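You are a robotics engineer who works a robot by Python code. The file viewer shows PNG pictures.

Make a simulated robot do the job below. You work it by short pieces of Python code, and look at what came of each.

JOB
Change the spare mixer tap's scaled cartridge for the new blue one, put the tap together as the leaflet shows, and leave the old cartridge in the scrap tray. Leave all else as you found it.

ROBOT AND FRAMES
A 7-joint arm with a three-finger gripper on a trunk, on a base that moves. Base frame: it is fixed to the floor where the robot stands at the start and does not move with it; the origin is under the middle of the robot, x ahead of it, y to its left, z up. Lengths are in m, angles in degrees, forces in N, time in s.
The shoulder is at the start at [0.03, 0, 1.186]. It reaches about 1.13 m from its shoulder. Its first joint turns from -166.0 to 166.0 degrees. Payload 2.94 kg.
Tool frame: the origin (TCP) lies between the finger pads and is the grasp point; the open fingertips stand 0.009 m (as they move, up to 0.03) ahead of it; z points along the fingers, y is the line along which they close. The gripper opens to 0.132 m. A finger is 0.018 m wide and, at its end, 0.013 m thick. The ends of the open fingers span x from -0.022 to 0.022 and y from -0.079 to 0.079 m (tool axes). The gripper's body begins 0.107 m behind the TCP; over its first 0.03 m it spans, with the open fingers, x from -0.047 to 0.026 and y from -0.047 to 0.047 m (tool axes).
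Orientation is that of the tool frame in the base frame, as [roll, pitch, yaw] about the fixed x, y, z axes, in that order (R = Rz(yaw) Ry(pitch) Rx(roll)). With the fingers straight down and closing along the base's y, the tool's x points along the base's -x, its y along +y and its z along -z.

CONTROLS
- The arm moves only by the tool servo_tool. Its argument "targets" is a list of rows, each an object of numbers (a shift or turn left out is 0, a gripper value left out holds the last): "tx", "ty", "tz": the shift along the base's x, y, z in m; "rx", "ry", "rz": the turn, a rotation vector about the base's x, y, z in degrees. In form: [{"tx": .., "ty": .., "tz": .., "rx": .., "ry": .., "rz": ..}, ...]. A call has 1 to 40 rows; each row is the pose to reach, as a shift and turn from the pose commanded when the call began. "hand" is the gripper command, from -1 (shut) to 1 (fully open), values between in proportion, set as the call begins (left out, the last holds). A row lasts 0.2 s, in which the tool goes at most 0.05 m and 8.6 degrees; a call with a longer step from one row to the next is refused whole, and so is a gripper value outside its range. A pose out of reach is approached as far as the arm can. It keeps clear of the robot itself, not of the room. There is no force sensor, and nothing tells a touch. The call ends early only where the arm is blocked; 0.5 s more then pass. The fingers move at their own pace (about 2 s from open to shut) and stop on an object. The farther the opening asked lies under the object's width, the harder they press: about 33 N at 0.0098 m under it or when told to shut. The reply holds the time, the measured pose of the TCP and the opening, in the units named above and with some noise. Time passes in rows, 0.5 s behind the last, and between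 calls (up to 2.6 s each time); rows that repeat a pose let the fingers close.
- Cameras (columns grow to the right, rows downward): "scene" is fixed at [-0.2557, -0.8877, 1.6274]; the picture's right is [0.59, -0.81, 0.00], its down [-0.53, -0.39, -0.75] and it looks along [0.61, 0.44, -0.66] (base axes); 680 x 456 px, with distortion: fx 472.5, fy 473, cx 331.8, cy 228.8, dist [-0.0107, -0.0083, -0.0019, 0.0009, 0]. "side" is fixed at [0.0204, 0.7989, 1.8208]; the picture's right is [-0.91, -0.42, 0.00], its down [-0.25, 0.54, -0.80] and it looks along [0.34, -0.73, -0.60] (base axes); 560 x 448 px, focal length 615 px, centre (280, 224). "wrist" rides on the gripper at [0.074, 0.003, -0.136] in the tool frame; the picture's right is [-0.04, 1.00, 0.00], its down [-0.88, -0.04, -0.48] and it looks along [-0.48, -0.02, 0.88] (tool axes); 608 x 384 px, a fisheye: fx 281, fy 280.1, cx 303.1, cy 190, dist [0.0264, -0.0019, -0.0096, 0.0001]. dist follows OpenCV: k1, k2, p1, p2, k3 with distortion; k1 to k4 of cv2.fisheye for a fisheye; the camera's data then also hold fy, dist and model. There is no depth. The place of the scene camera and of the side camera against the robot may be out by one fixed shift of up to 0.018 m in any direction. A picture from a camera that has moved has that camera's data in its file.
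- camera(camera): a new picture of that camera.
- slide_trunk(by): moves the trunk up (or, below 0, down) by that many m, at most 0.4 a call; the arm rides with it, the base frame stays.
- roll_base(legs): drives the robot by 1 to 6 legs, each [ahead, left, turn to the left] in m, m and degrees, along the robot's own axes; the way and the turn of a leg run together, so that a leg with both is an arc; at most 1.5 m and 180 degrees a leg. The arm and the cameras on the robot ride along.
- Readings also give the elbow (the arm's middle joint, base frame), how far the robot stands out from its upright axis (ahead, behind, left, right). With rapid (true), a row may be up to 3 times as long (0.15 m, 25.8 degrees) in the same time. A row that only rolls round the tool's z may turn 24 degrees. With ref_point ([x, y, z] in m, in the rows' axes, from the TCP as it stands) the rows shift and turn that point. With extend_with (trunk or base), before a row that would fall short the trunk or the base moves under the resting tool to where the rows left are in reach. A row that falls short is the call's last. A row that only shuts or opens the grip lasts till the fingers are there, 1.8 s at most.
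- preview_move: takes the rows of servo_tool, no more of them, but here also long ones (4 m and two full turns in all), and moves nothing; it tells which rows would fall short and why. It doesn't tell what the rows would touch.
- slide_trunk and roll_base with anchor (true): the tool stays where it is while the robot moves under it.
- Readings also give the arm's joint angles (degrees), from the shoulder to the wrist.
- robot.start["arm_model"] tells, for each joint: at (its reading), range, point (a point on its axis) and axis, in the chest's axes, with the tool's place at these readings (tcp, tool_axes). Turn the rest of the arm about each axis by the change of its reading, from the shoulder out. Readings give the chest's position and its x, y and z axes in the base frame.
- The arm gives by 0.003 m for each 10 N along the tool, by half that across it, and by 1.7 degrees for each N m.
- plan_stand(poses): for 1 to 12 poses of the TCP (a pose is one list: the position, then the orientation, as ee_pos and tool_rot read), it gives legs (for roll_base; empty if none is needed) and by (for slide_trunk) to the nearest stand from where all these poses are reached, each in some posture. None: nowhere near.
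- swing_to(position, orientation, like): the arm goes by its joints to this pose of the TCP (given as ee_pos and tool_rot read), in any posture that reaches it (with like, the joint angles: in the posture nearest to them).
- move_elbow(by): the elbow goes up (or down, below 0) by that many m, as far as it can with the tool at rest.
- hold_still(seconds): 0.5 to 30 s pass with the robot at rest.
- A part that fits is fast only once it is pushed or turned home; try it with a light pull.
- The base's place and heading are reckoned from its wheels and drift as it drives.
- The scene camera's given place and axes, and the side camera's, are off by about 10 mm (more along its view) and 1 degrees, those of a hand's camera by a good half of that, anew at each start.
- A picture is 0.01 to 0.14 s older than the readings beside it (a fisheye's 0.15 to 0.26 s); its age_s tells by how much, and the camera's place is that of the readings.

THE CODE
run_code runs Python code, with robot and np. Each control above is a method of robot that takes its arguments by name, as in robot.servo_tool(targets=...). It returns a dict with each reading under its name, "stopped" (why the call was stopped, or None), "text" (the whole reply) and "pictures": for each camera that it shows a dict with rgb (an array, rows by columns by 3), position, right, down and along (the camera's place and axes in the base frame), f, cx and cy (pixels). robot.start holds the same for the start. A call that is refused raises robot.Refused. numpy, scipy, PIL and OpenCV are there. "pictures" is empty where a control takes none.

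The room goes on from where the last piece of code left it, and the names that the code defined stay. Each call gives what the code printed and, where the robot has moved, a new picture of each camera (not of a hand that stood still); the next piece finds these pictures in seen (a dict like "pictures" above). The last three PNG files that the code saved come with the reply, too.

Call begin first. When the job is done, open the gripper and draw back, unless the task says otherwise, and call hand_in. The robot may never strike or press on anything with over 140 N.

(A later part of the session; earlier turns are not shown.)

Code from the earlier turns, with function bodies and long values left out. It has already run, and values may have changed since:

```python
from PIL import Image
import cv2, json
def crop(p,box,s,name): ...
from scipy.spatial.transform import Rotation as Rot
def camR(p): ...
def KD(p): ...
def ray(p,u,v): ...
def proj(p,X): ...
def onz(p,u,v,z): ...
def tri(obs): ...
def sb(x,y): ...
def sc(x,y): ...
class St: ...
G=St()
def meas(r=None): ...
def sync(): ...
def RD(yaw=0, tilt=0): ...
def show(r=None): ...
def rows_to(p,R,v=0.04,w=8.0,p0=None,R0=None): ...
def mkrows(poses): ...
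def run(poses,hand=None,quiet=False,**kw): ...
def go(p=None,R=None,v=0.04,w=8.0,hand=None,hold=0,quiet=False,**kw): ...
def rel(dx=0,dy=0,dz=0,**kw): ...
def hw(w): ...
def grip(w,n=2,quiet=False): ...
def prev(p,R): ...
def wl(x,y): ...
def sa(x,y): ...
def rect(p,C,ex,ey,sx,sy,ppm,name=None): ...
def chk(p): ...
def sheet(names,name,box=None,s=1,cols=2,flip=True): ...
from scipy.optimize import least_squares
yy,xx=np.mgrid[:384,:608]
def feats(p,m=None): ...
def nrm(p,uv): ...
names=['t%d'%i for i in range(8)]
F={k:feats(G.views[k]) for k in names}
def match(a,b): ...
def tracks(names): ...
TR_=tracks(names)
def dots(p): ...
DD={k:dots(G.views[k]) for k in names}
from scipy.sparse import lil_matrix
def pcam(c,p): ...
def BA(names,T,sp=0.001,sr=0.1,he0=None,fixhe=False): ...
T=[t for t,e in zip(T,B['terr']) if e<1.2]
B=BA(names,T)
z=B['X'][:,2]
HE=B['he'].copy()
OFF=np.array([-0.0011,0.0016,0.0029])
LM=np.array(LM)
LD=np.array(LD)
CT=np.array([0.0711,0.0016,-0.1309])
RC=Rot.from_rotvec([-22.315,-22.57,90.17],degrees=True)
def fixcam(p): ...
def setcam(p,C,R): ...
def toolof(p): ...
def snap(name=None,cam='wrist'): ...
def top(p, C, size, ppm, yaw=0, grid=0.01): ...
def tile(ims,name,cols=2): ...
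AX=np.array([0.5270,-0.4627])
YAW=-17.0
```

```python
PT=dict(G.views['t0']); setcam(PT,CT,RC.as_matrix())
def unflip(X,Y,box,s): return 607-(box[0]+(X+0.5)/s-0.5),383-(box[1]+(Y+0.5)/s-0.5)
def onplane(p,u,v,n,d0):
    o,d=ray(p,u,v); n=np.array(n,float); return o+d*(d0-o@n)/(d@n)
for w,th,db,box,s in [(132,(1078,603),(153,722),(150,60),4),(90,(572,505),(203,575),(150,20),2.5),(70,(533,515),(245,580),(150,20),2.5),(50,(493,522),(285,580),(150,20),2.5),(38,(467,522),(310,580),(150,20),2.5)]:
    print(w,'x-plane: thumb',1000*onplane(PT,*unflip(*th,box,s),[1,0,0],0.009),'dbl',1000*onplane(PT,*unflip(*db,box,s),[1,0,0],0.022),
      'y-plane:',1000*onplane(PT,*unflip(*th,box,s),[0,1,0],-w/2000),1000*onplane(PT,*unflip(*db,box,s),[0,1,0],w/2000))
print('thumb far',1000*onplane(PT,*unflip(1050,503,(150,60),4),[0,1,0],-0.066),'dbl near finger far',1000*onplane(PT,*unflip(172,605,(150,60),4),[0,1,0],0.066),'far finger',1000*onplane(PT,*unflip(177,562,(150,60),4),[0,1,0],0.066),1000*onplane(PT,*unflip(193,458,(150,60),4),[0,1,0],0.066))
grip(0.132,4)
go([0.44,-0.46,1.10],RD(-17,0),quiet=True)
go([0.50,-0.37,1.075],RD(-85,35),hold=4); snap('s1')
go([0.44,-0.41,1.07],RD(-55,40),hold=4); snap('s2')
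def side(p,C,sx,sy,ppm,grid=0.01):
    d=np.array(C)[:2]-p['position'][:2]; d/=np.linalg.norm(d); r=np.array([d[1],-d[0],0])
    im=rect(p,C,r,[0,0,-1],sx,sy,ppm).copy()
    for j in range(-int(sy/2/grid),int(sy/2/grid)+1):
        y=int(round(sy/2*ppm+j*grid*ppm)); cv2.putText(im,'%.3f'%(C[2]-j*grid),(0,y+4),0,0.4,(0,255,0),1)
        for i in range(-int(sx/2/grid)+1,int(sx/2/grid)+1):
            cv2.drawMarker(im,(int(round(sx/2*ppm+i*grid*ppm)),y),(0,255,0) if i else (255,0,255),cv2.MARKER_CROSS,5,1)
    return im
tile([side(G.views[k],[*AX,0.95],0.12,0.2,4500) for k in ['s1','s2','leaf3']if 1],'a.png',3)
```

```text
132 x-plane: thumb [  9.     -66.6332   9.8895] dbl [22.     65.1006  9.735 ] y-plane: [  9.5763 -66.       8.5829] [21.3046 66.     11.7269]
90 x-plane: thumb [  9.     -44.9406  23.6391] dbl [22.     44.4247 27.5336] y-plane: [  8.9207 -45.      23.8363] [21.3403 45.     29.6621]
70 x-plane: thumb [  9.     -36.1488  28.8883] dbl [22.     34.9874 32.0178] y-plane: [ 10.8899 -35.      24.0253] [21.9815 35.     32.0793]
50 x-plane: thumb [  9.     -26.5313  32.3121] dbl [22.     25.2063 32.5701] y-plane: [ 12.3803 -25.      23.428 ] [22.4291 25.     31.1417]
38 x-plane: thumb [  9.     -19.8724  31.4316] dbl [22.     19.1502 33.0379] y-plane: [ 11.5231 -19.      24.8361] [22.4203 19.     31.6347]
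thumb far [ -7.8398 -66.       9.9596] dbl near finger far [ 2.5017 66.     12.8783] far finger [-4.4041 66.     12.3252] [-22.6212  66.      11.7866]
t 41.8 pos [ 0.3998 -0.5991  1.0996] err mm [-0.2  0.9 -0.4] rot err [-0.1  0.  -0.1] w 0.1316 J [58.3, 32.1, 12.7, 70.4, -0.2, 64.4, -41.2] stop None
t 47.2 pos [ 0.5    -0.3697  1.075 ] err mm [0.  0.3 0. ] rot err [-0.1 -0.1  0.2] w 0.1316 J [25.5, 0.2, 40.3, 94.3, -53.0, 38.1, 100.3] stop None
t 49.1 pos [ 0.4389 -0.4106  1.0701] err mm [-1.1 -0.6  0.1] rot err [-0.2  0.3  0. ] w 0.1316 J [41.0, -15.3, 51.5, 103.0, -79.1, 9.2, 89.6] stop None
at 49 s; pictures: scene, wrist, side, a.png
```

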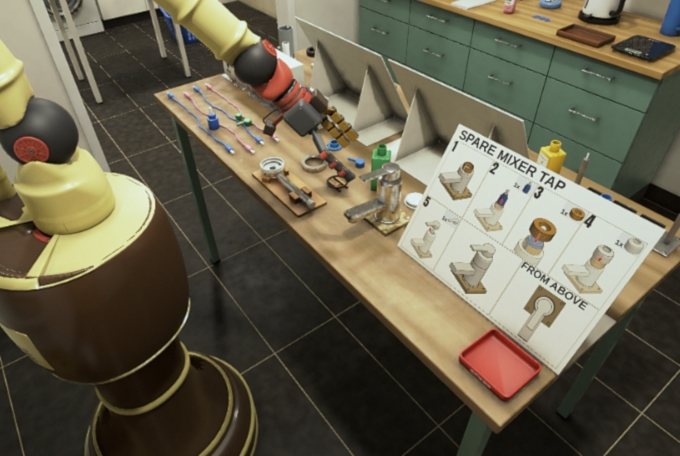

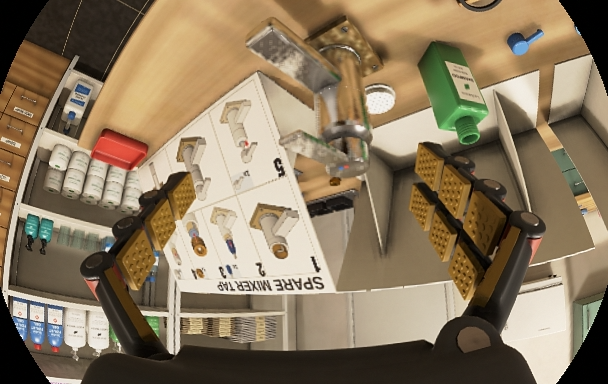

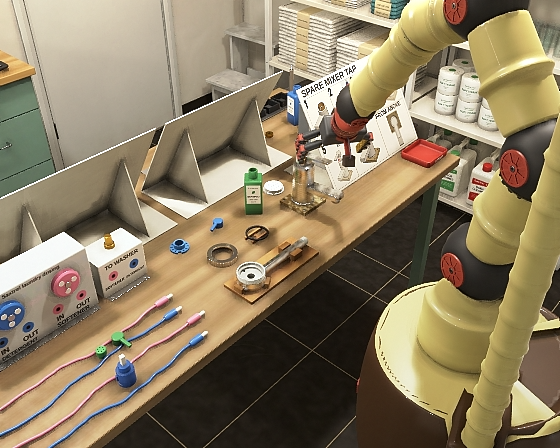

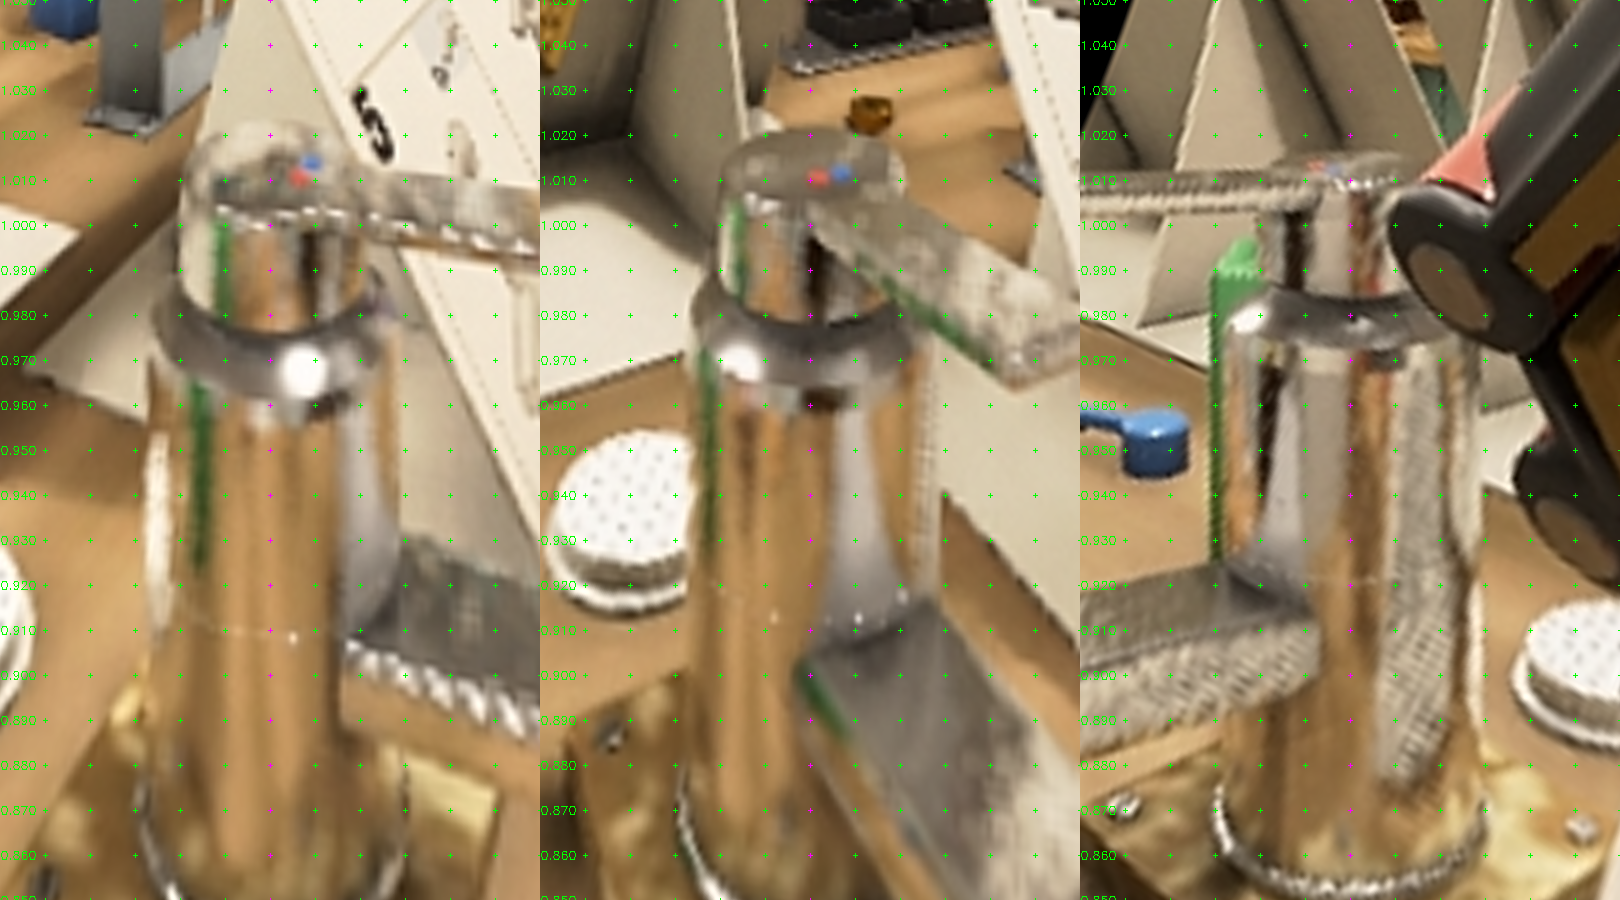

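```python
go([0.44,-0.46,1.10],RD(-17,0),quiet=True)
go([0.37,-0.62,1.06],RD(-17,0),hold=4); snap('p0')
fw=np.array([np.cos(np.radians(YAW)),np.sin(np.radians(YAW)),0]); lf=np.array([-fw[1],fw[0],0]); up=np.array([0,0,1.])
def TP(f,l,z): return np.array([*AX,0])+f*fw+l*lf+z*up
tile([top(G.views[k],TP(-0.08,-0.2,0.865),0.5,1500,YAW,0.05) for k in ['p0','g38','t0','t3']],'a.png',2)
```

```text
t 54.5 pos [ 0.3693 -0.6194  1.0583] err mm [-0.7  0.6 -1.7] rot err [-0.   0.   0.1] w 0.1316 J [61.3, 41.3, -4.8, 81.1, 0.0, 62.1, -44.3] stop None
at 55 s; pictures: scene, wrist, side, a.png
```

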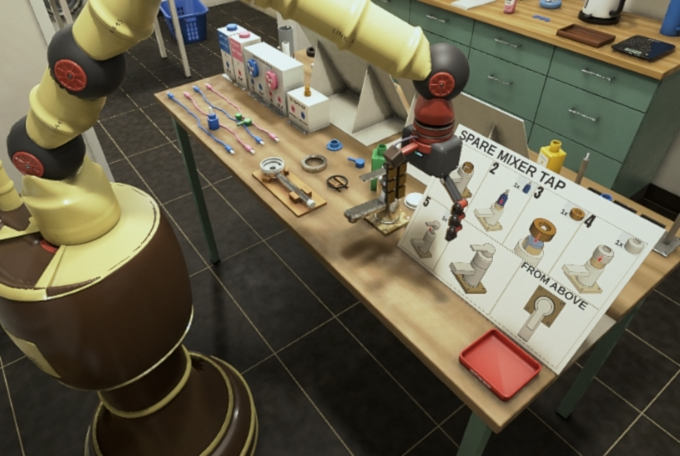

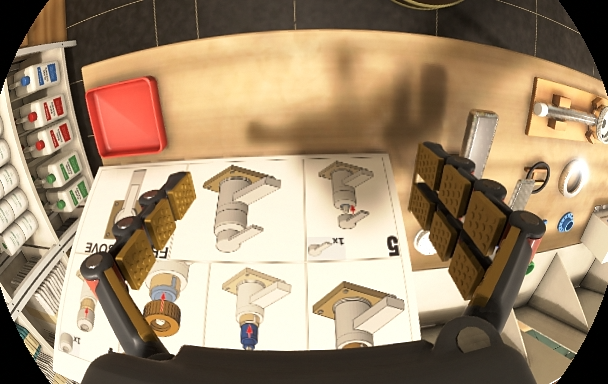

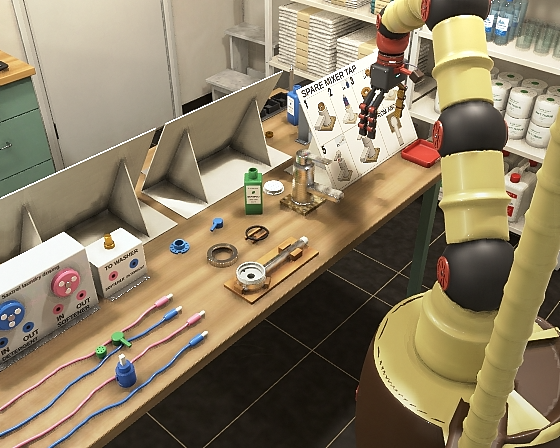

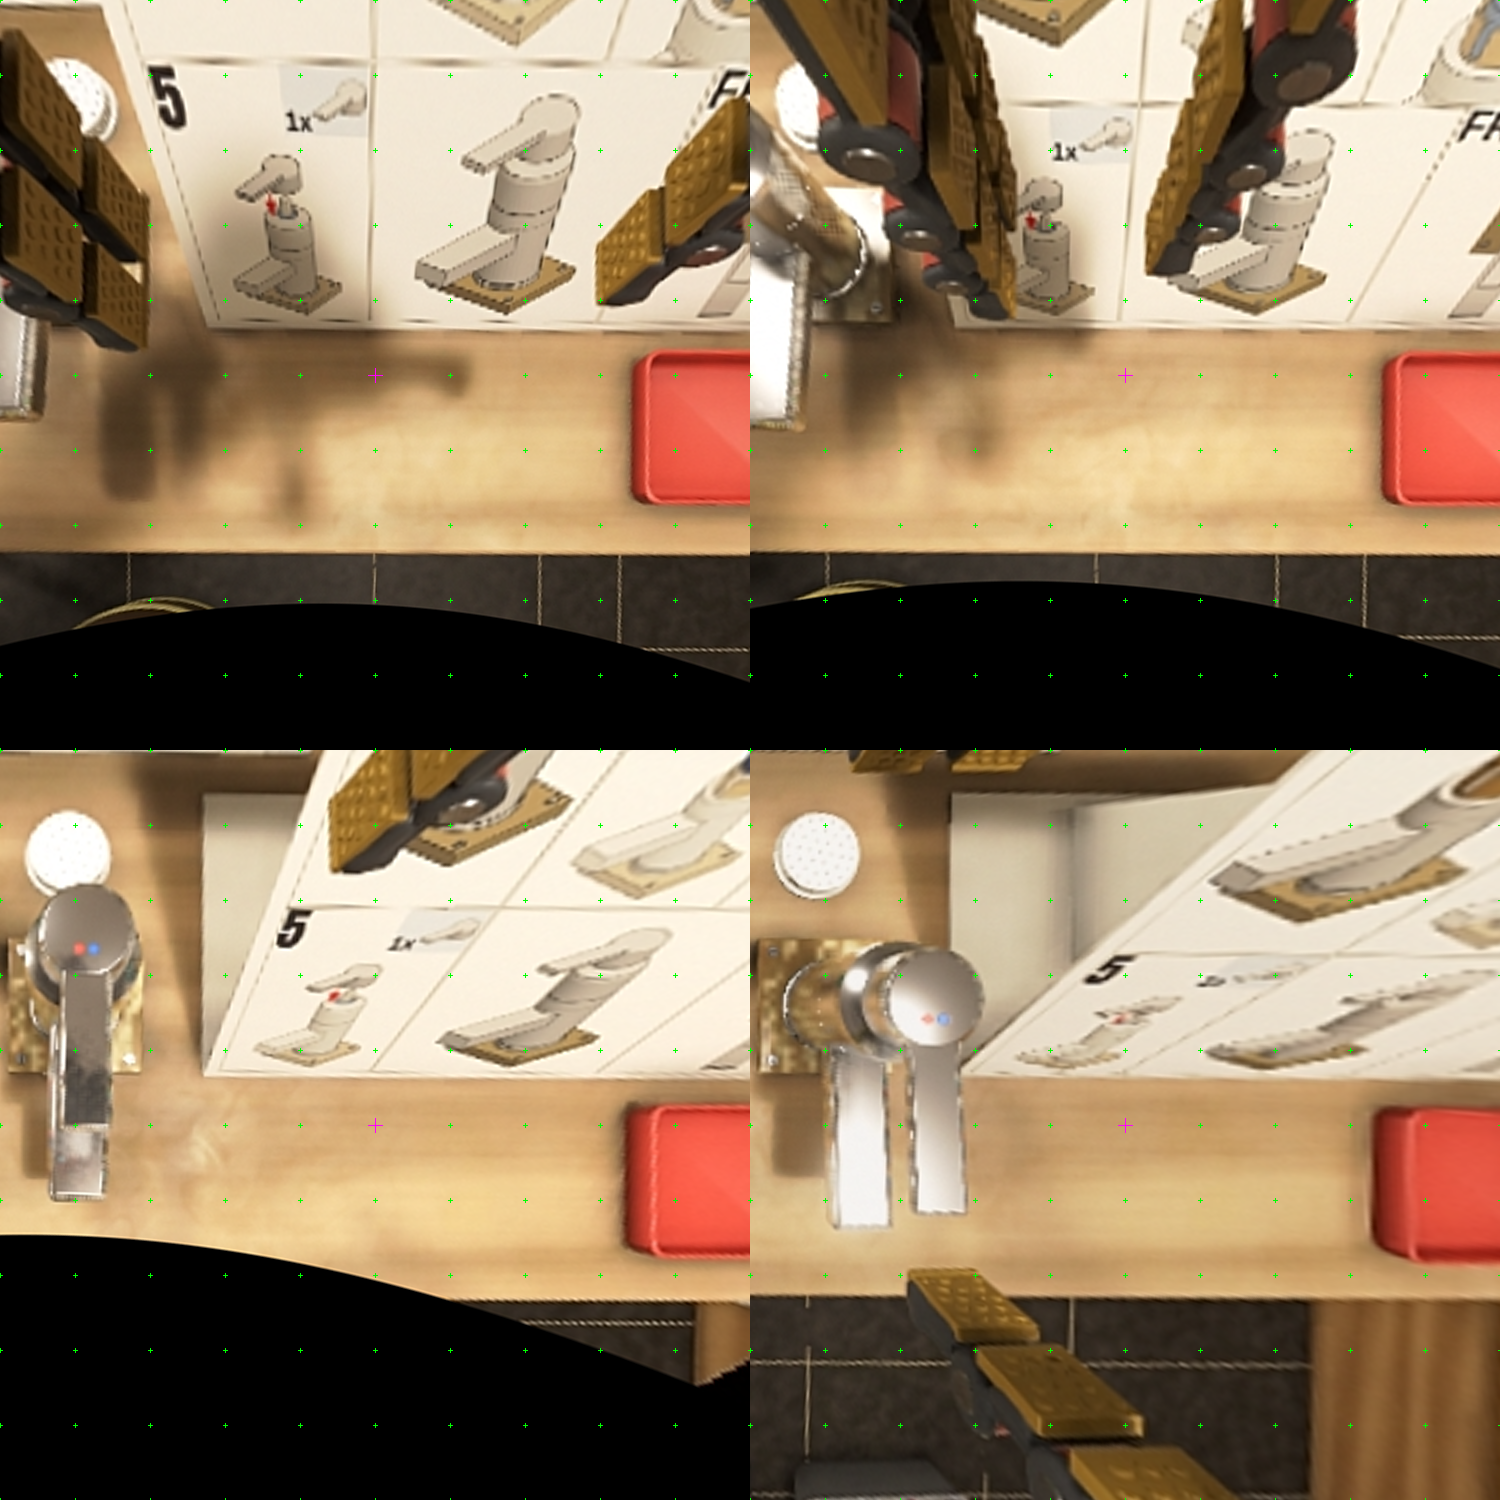

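```python
def gmask(w):
    m=np.full((384,608),255,np.uint8); m[np.hypot(xx-303,yy-190)>285]=0; m[335:]=0
    for s,xw in ((-1,0.013),(1,0.026)):
        pts=[[x,s*y,z] for x in (-xw,xw) for y in (w/2-0.003,w/2+0.024) for z in (-0.05,-0.02,0.0,0.034 if w<0.11 else 0.014)]
        cv2.fillConvexPoly(m,cv2.convexHull(proj(PT,pts).astype(np.int32)),0)
        pts=[[x,s*y,z] for x in (-xw,xw) for y,z in ((w/2,-0.04),(w/2+0.024,-0.04),(0.02,-0.1),(0.05,-0.1))]
        cv2.fillConvexPoly(m,cv2.convexHull(proj(PT,pts).astype(np.int32)),0)
    return m
def locate(p,verbose=True,zmax=9):
    uv,d=feats(p,gmask(p['w'])); pr=proj(p,LM)
    M=LD@d.T; dist=np.linalg.norm(pr[:,None]-uv[None],axis=2); M[dist>7]=-1
    j=M.argmax(1); ok=(M[np.arange(len(LM)),j]>0.9)&~((np.linalg.norm(LM[:,:2]-AX,axis=1)<0.1)&(LM[:,2]>0.94))
    pairs={(tuple(LM[i]),tuple(uv[j[i]])) for i in np.where(ok)[0]}
    X=np.array([a for a,b in pairs]);U=np.array([b for a,b in pairs])
    C0=p['position'].copy();R0=camR(p)
    def res(x):
        R=Rot.from_rotvec(x[3:],degrees=True).as_matrix()@R0
        e=(pcam((X-C0-x[:3]*1e-3)@R,p)-U)/0.4; e=e/np.sqrt(1+(e**2).sum(1,keepdims=True)/6)
        return np.r_[e.ravel(),x[:3]/1.5,x[3:]/0.15]
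    def res0(x):
        R=Rot.from_rotvec(x[3:],degrees=True).as_matrix()@R0
        e=(pcam((X-C0-x[:3]*1e-3)@R,p)-U)/1.0; e=e/np.sqrt(np.sqrt(1+(e**2).sum(1,keepdims=True)))
        return np.r_[e.ravel(),x[:3]/1.5,x[3:]/0.15]
    x=least_squares(res,least_squares(res0,np.zeros(6)).x).x
    R=Rot.from_rotvec(x[3:],degrees=True).as_matrix()@R0; e=np.linalg.norm(pcam((X-C0-x[:3]*1e-3)@R,p)-U,axis=1)
    setcam(p,C0+x[:3]*1e-3,R); t,Rt=toolof(p)
    if verbose: print('loc n',(e<1).sum(),'/',len(e),'med',np.round(np.median(e),2),'corr',np.round(x,2),'| tool f,l,z mm',FL(t),'cmd',FL(p['cp']),'meas',FL(p['ee']),'rot-cmd',np.round((Rt*p['cR'].inv()).as_rotvec(degrees=True),2))
    return t,Rt
def FL(X): 
    d=np.array(X)-np.array([*AX,0]); return np.round(1000*np.array([d@fw,d@lf,d[2]]),1)
def circ(im,p,C,r,col=(0,255,0),box=(0,0),s=1,ax=None,n=48):
    a=np.linspace(0,2*np.pi,n,endpoint=False)
    pts=np.array(C)+r*(np.outer(np.cos(a),[1,0,0])+np.outer(np.sin(a),[0,1,0]))
    mark(im,p,pts,col,box,s)
def mark(im,p,pts,col=(0,255,0),box=(0,0),s=1,rad=1):
    for u,v in np.atleast_2d(proj(p,pts)):
        cv2.circle(im,(int(round(((607-u)-box[0]+0.5)*s-0.5)),int(round(((383-v)-box[1]+0.5)*s-0.5))),rad,col,-1)
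def zoom(p,box=(220,130,400,300),s=5,circles=(),pts=()):
    im=np.array(Image.fromarray(p['rgb'][::-1,::-1]).crop(box).resize((int((box[2]-box[0])*s),int((box[3]-box[1])*s)),Image.BICUBIC))
    for c in circles: circ(im,p,c[0],c[1],c[2] if len(c)>2 else (0,255,0),box,s)
    if len(pts): mark(im,p,pts,(255,0,255),box,s,2)
    return im
def save(im,name='a.png'): Image.fromarray(im).save(name)
R0_=RD(YAW)
go(TP(-0.1,-0.05,1.10),R0_,hand=hw(0.062),quiet=True)
go(TP(0,0,1.10),R0_,quiet=True)
go(TP(0,0,1.06),R0_,v=0.02,hold=4)
p=snap('l0'); locate(p)
save(zoom(p,circles=[(TP(0,0,1.0125),0.019)]))
```

```text
t 58.5 pos [ 0.5262 -0.4626  1.0594] err mm [-0.8  0.1 -0.6] rot err [-0.1  0.1  0.1] w 0.0621 J [43.0, 36.3, -1.3, 85.1, 0.0, 59.9, -26.0] stop None
loc n 127 / 154 med 0.39 corr [-1.63  0.36  0.05 -0.12  0.01 -0.08] | tool f,l,z mm [  -0.3    1.2 1059.5] cmd [   0.    0. 1060.] meas [  -0.8   -0.1 1059.4] rot-cmd [0.03 0.17 0.03]
at 59 s; pictures: scene, wrist, side, a.png
```

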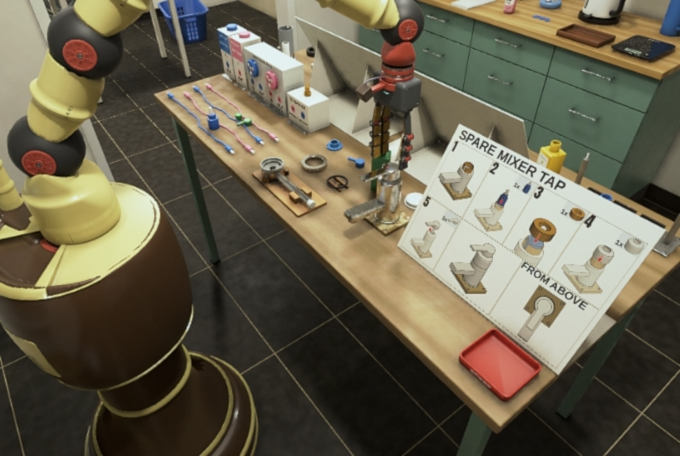

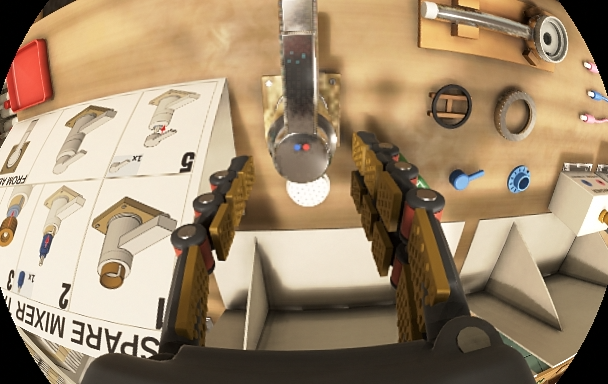

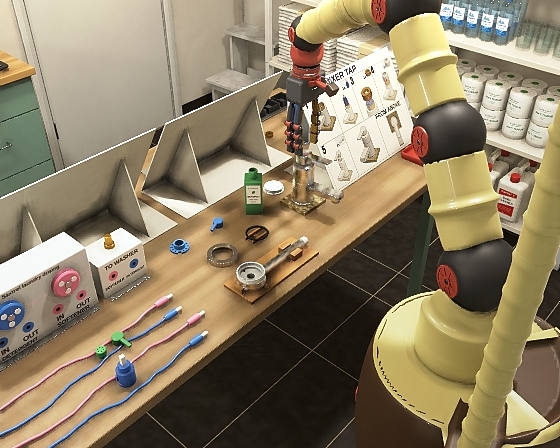

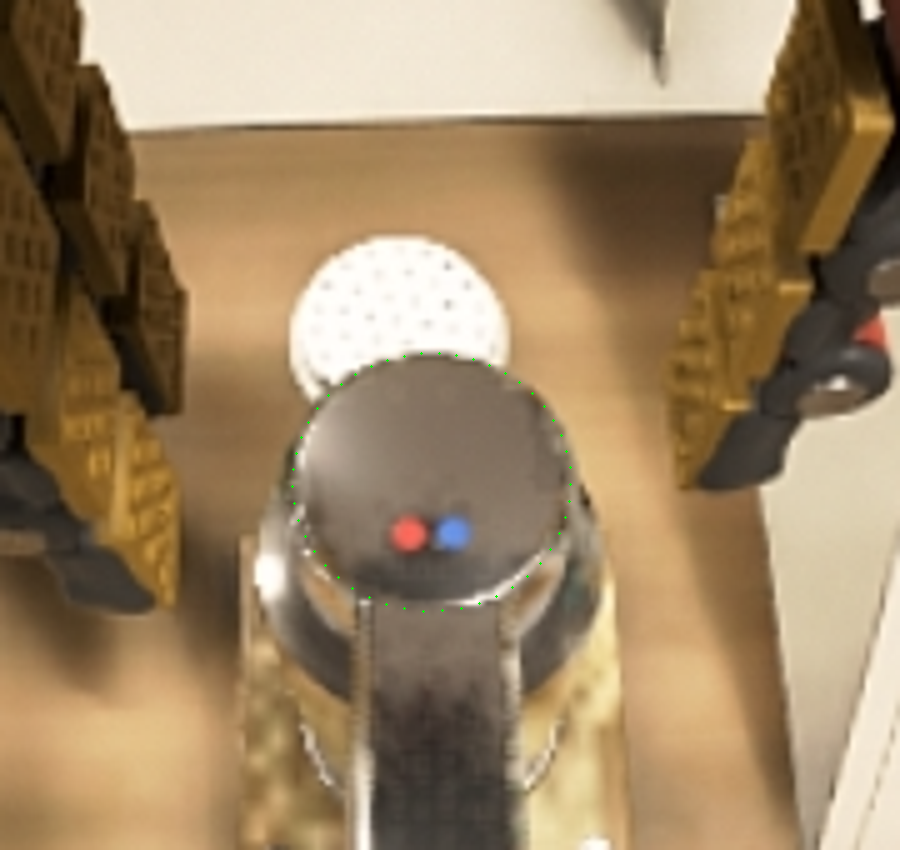

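```python
go(TP(0,-0.0006,1.0235),R0_,v=0.012,hold=3)
p=snap('l1'); locate(p)
grip(0.044,2); grip(0.025,4)
p2=snap('l2'); locate(p2)
tile([zoom(q,box=(200,100,420,300),s=3.5,circles=[(TP(0,0,1.0125),0.019)]) for q in (p,p2)],'a.png')
```

```text
t 60.0 pos [ 0.5257 -0.4634  1.0226] err mm [-1.1 -0.1 -0.9] rot err [-0.1  0.1  0.1] w 0.0621 J [43.0, 37.6, 0.4, 85.9, 0.0, 56.0, -26.0] stop None
loc n 86 / 131 med 0.63 corr [ 0.26  1.12  1.09 -0.06  0.03 -0.05] | tool f,l,z mm [  -0.5    1.1 1023.3] cmd [  -0.    -0.6 1023.5] meas [  -1.    -1.  1022.6] rot-cmd [-0.03  0.2   0.04]
t 61.2 pos [ 0.5254 -0.4638  1.0224] err mm [-1.4 -0.5 -1.1] rot err [ 0.2  0.3 -0. ] w 0.0448 J [43.1, 37.6, 0.4, 85.8, 0.0, 56.2, -26.1] stop None
t 62.8 pos [ 0.5267 -0.4633  1.0232] err mm [-0.1 -0.  -0.3] rot err [-0.2  0.2  0.1] w 0.0407 J [43.0, 37.5, 0.4, 86.0, -0.2, 55.8, -26.0] stop None
loc n 86 / 121 med 0.66 corr [-0.   -0.05 -0.2  -0.12  0.04 -0.07] | tool f,l,z mm [  -0.     0.5 1023.6] cmd [  -0.    -0.6 1023.5] meas [  -0.1   -0.7 1023.2] rot-cmd [-0.21  0.16  0.07]
at 63 s; pictures: scene, wrist, side, a.png
```

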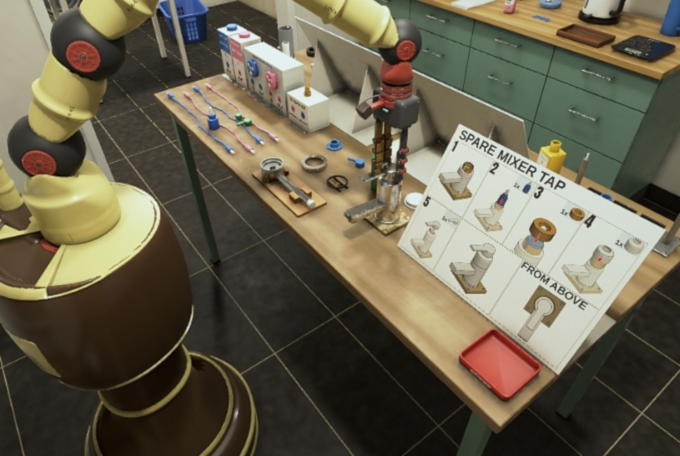

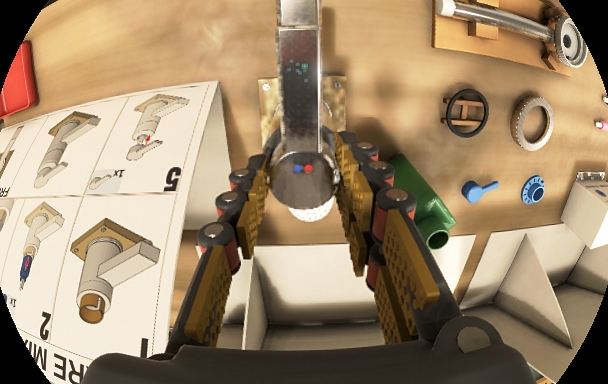

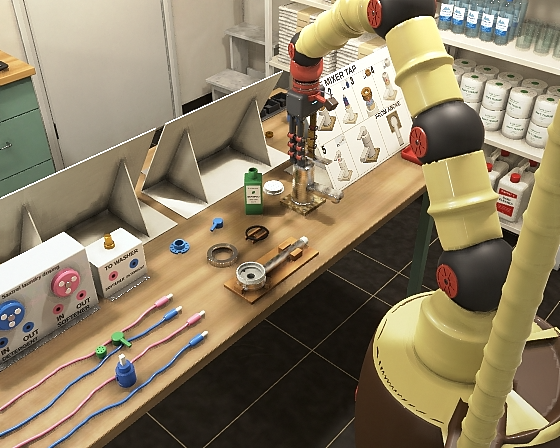

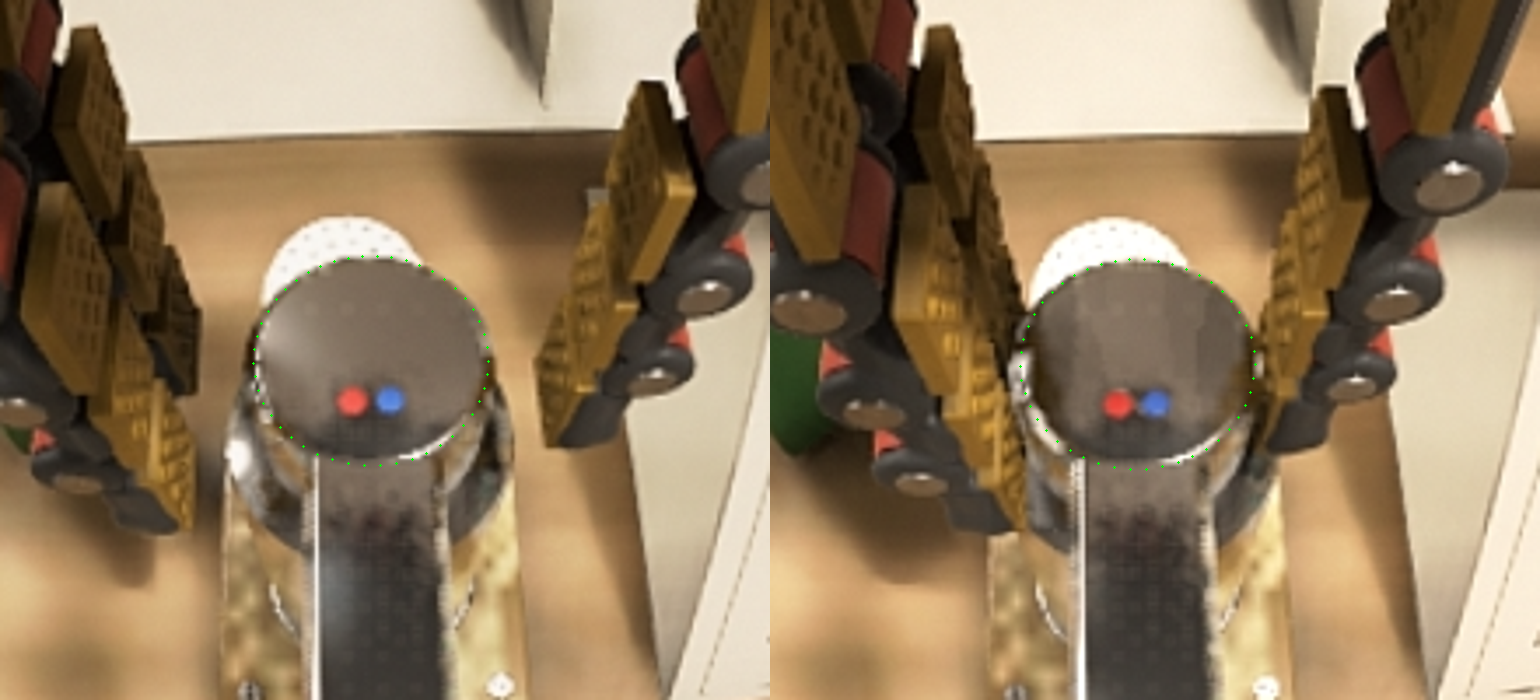

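```python
def err():
    p,R=meas(); d=p-G.p
    return np.round(1000*np.array([d@fw,d@lf,d[2]]),1),np.round((R*G.R.inv()).as_rotvec(degrees=True),1)
def brief(tag=''):
    e,r=err(); print(tag,'cmd',FL(G.p),'err',e,'rot',r,'w',G.last['gripper_width'],G.last['stopped'] or '')
for i in range(6):
    rel(dz=0.003,quiet=True,hold=1); brief()
    if err()[0][2]<-0.0095*1000: break
p=snap('l3'); locate(p)
save(zoom(p,box=(200,100,420,340),s=4))
```

```text
cmd [  -0.    -0.6 1026.5] err [-0.1 -0.1 -3.3] rot [-0.2  0.2  0.1] w 0.0407 
 cmd [  -0.    -0.6 1029.5] err [-0.8 -1.3  0.1] rot [0.  0.1 0. ] w 0.0407 
 cmd [  -0.    -0.6 1032.5] err [-0.8 -0.8 -0.9] rot [0.  0.1 0. ] w 0.0407 
 cmd [  -0.    -0.6 1035.5] err [ 0.6  1.  -0.1] rot [-0.  0.  0.] w 0.0407 
 cmd [  -0.    -0.6 1038.5] err [0.4 0.6 0.1] rot [0.  0.1 0. ] w 0.0407 
 cmd [  -0.    -0.6 1041.5] err [ 1.1 -1.  -1. ] rot [0.  0.1 0. ] w 0.0407 
loc n 111 / 142 med 0.52 corr [-0.99  0.13 -2.06 -0.    0.05 -0.09] | tool f,l,z mm [   0.4    0.1 1038.4] cmd [  -0.    -0.6 1041.5] meas [   1.1   -1.6 1040.5] rot-cmd [0.01 0.2  0.03]
at 66 s; pictures: scene, wrist, side, a.png
```

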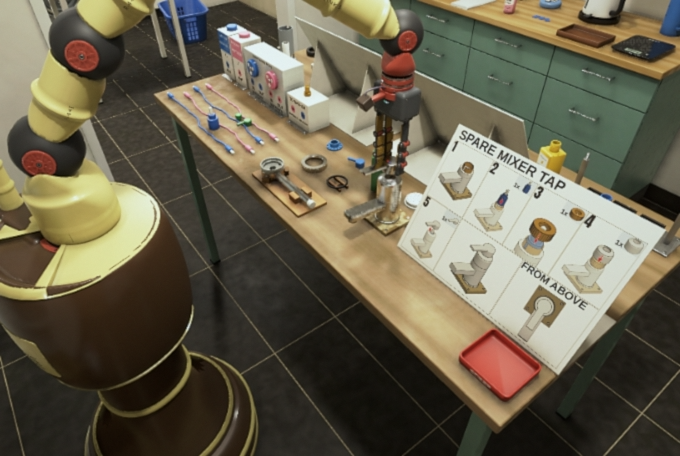

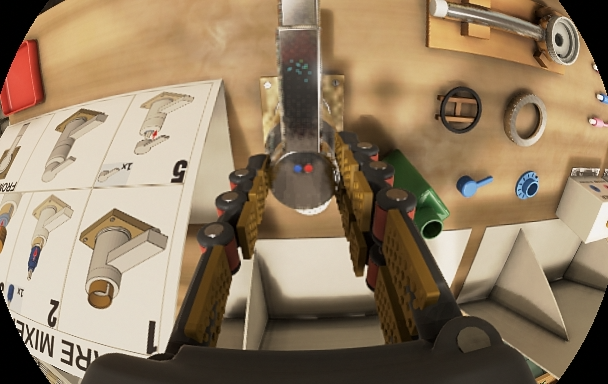

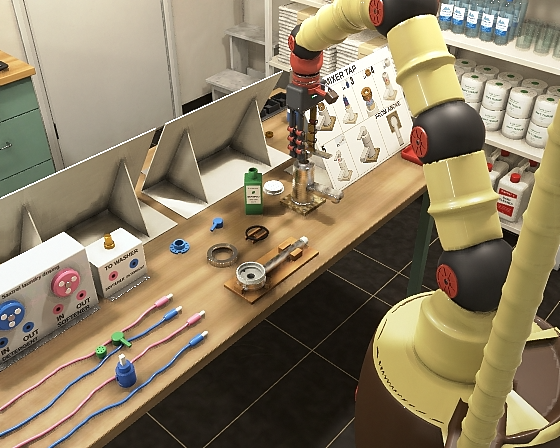

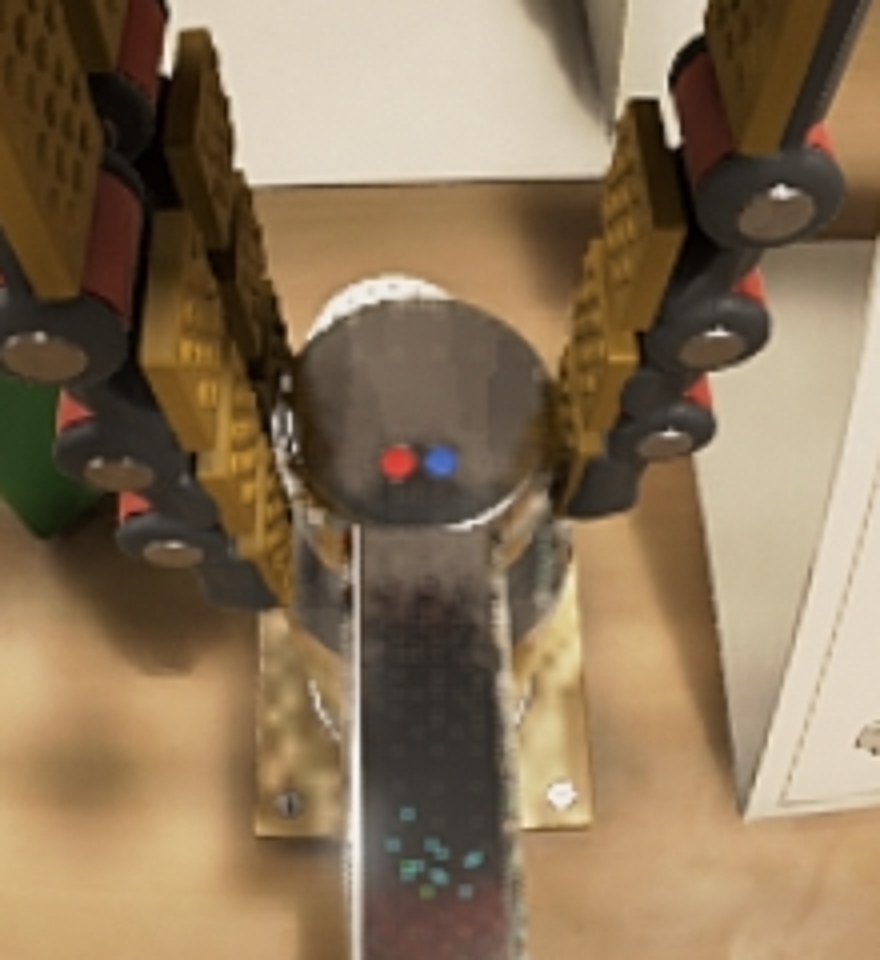

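```python
for i in range(2):
    G.last=robot.hold_still(seconds=0.5); p=snap(); locate(p); print(p['age_s'])
go(TP(0,-0.0006,1.075),v=0.012,hold=3); p=snap('l4'); locate(p)
go(TP(-0.105,-0.08,1.075),hold=1,quiet=True)
go(TP(-0.105,-0.305,1.0),hold=0,quiet=True)
go(TP(-0.105,-0.305,0.915),v=0.025,hold=3)
p=snap('l5'); 
save(zoom(p,box=(200,100,420,384),s=3.5))
crop(robot.camera(camera='scene')['pictures']['scene'],(330,150,540,380),5,'b.png')
```

```text
loc n 96 / 127 med 0.56 corr [-0.71  0.47  0.28 -0.07  0.05 -0.07] | tool f,l,z mm [   0.8    0.3 1040.5] cmd [  -0.    -0.6 1041.5] meas [   1.3   -1.7 1040.3] rot-cmd [-0.07  0.2   0.05]
0.222
loc n 99 / 127 med 0.54 corr [-0.79  0.35  0.01 -0.08  0.02 -0.07] | tool f,l,z mm [   0.7    0.3 1040.3] cmd [  -0.    -0.6 1041.5] meas [   1.3   -1.7 1040.3] rot-cmd [-0.07  0.17  0.04]
0.198
t 68.5 pos [ 0.5281 -0.4632  1.076 ] err mm [1.3 0.1 1. ] rot err [0.  0.1 0. ] w 0.0407 J [43.1, 35.6, -1.3, 84.0, 0.0, 61.5, -26.1] stop None
loc n 131 / 153 med 0.39 corr [-0.43 -0.32 -0.4  -0.01  0.04 -0.02] | tool f,l,z mm [   0.6    0.  1074.6] cmd [  -0.    -0.6 1075. ] meas [   1.2   -0.2 1076. ] rot-cmd [0.02 0.19 0.03]
t 74.5 pos [ 0.3384 -0.7252  0.9167] err mm [ 1.  -1.5  1.7] rot err [0.  0.1 0. ] w 0.0407 J [67.0, 57.9, 1.2, 61.2, -0.1, 59.5, -50.0] stop None
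at 75 s; pictures: scene, wrist, side, a.png, b.png
```

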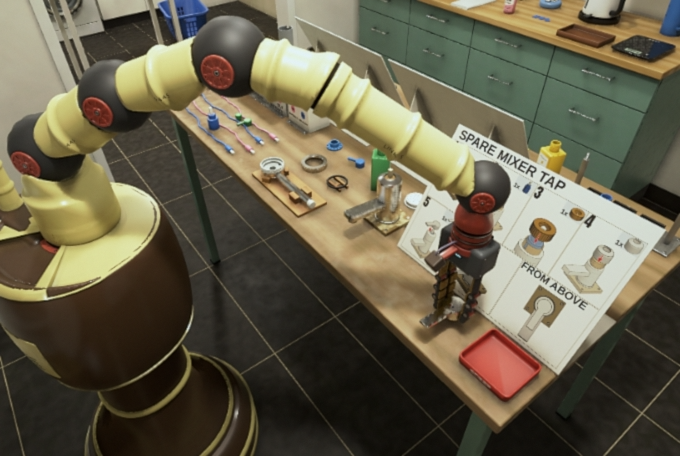

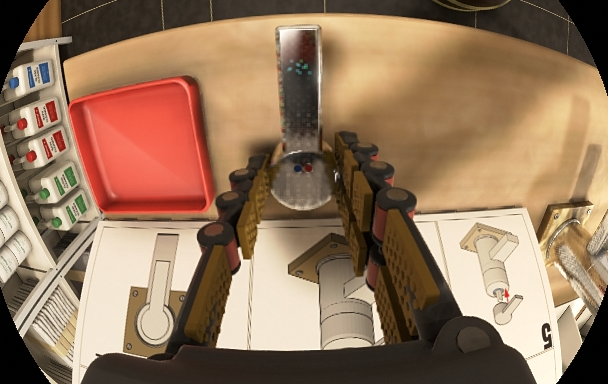

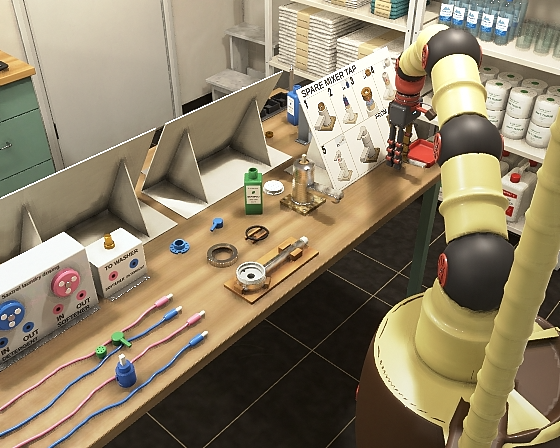

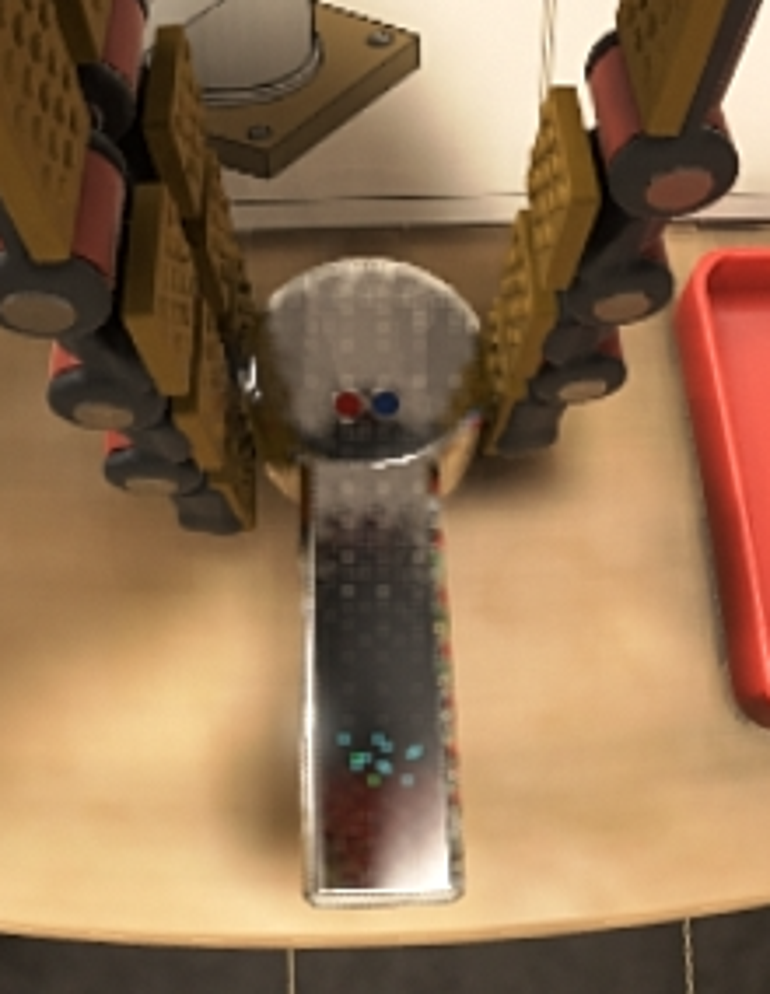

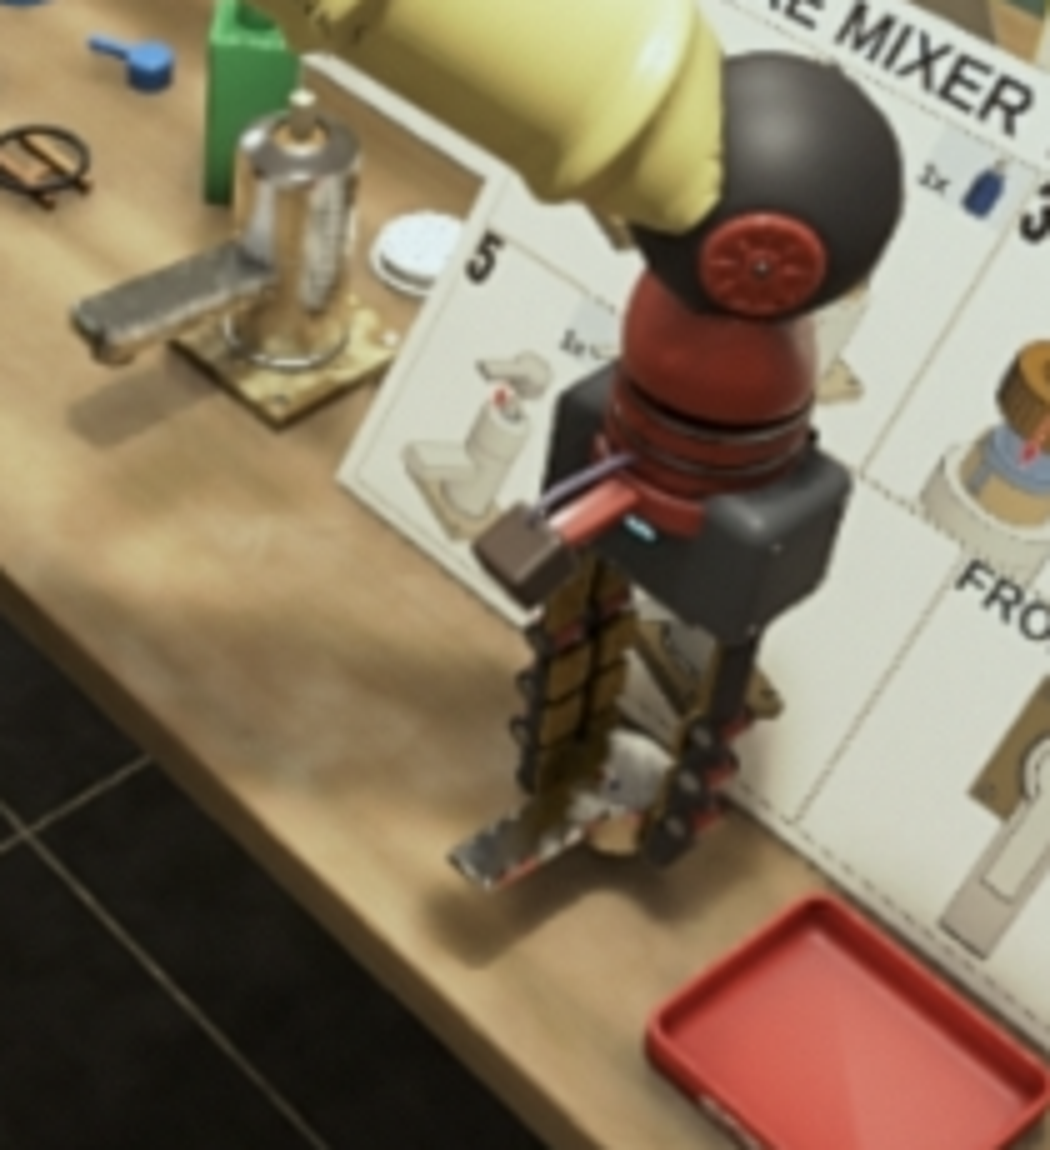

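```python
go(TP(-0.105,-0.305,0.905),v=0.005,hold=1,quiet=True); brief()
for i in range(7):
    rel(dz=-0.0015,quiet=True,hold=1); brief()
    if err()[0][2]>2.8: break
p=snap('l6'); save(zoom(p,box=(200,100,420,384),s=3.5))
```

```text
cmd [-105. -305.  905.] err [ 0.7  1.5 -0.3] rot [0.  0.1 0. ] w 0.0407 
 cmd [-105.  -305.   903.5] err [-0.6  0.7 -0. ] rot [0.  0.1 0. ] w 0.0407 
 cmd [-105. -305.  902.] err [-0.4  0.9 -0.8] rot [0.  0.1 0. ] w 0.0407 
 cmd [-105.  -305.   900.5] err [-0.6  0.2  0.7] rot [0.  0.1 0. ] w 0.0407 
 cmd [-105. -305.  899.] err [0.9 0.3 0.4] rot [0.  0.1 0. ] w 0.0407 
 cmd [-105.  -305.   897.5] err [-1.2  0.   0.4] rot [0.  0.1 0. ] w 0.0407 
 cmd [-105. -305.  896.] err [-1.3 -0.7  0.1] rot [0.  0.1 0. ] w 0.0407 
 cmd [-105.  -305.   894.5] err [-1.   0.4  0.7] rot [0.  0.1 0. ] w 0.0407
at 79 s; pictures: scene, wrist, side, a.png
```

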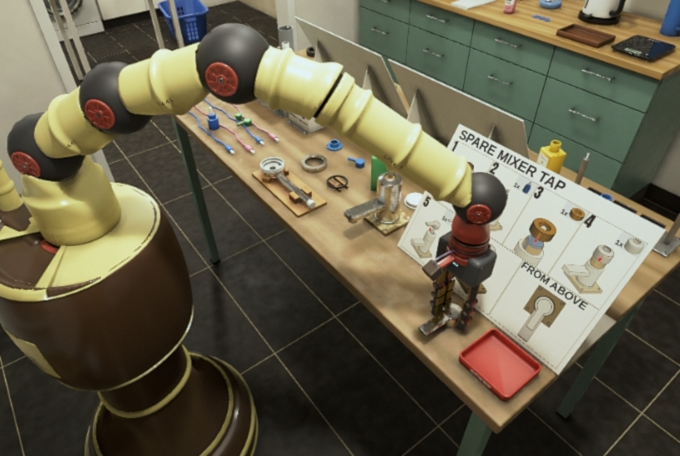

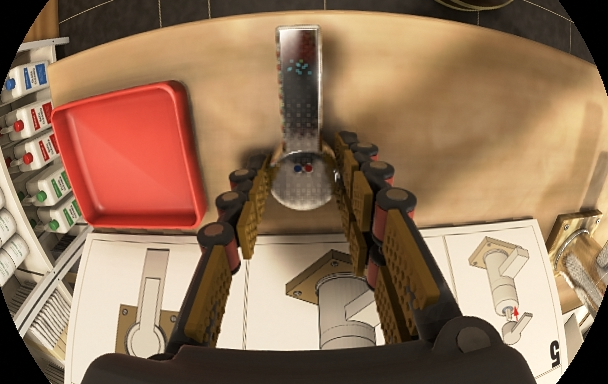

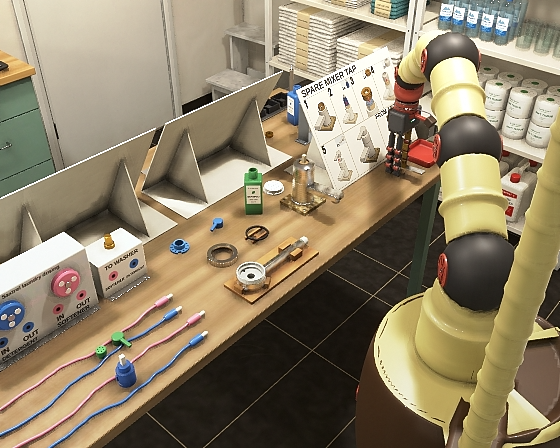

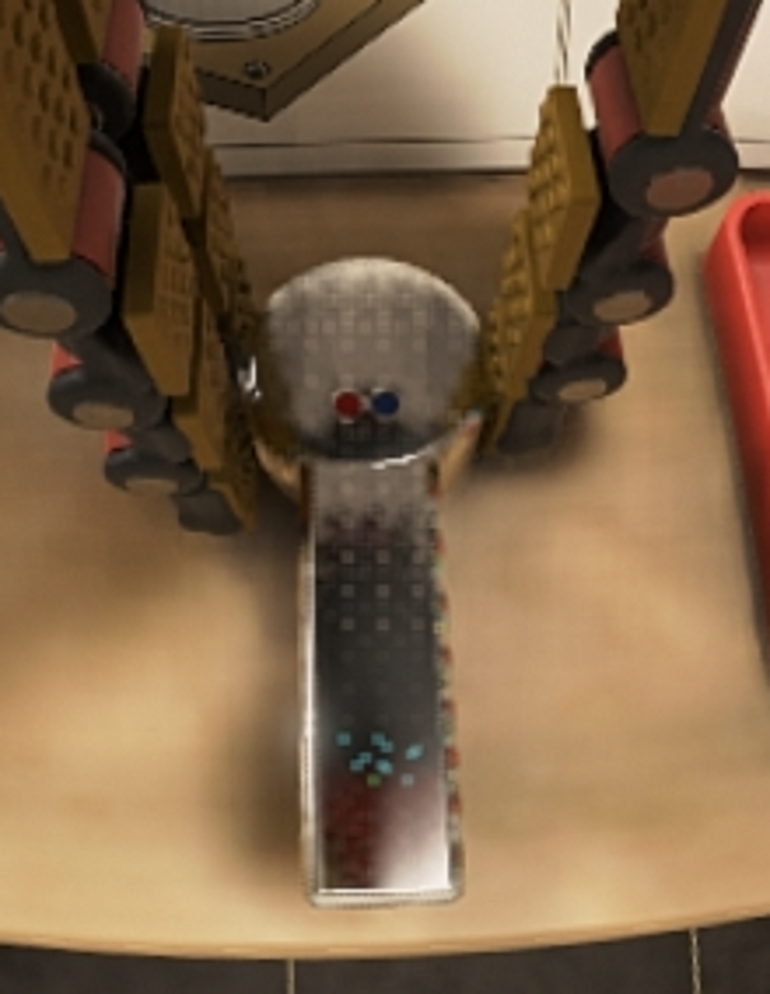

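```python
for i in range(4):
    rel(dz=-0.0015,quiet=True,hold=2); brief()
    if err()[0][2]>2.5: break
p=snap('l7'); save(zoom(p,box=(200,100,420,384),s=3.5))
```

```text
cmd [-105. -305.  893.] err [ 0.  -0.5 -0. ] rot [0.  0.1 0. ] w 0.0407 
 cmd [-105.  -305.   891.5] err [-2.3  0.5 -0. ] rot [0.  0.1 0. ] w 0.0407 
 cmd [-105. -305.  890.] err [ 0.6 -1.9  1.4] rot [-0.1  0.1  0. ] w 0.0407 
 cmd [-105.  -305.   888.5] err [ 0.6 -1.7  2.8] rot [-0.2  0.3 -0.1] w 0.0407
at 82 s; pictures: scene, wrist, side, a.png
```

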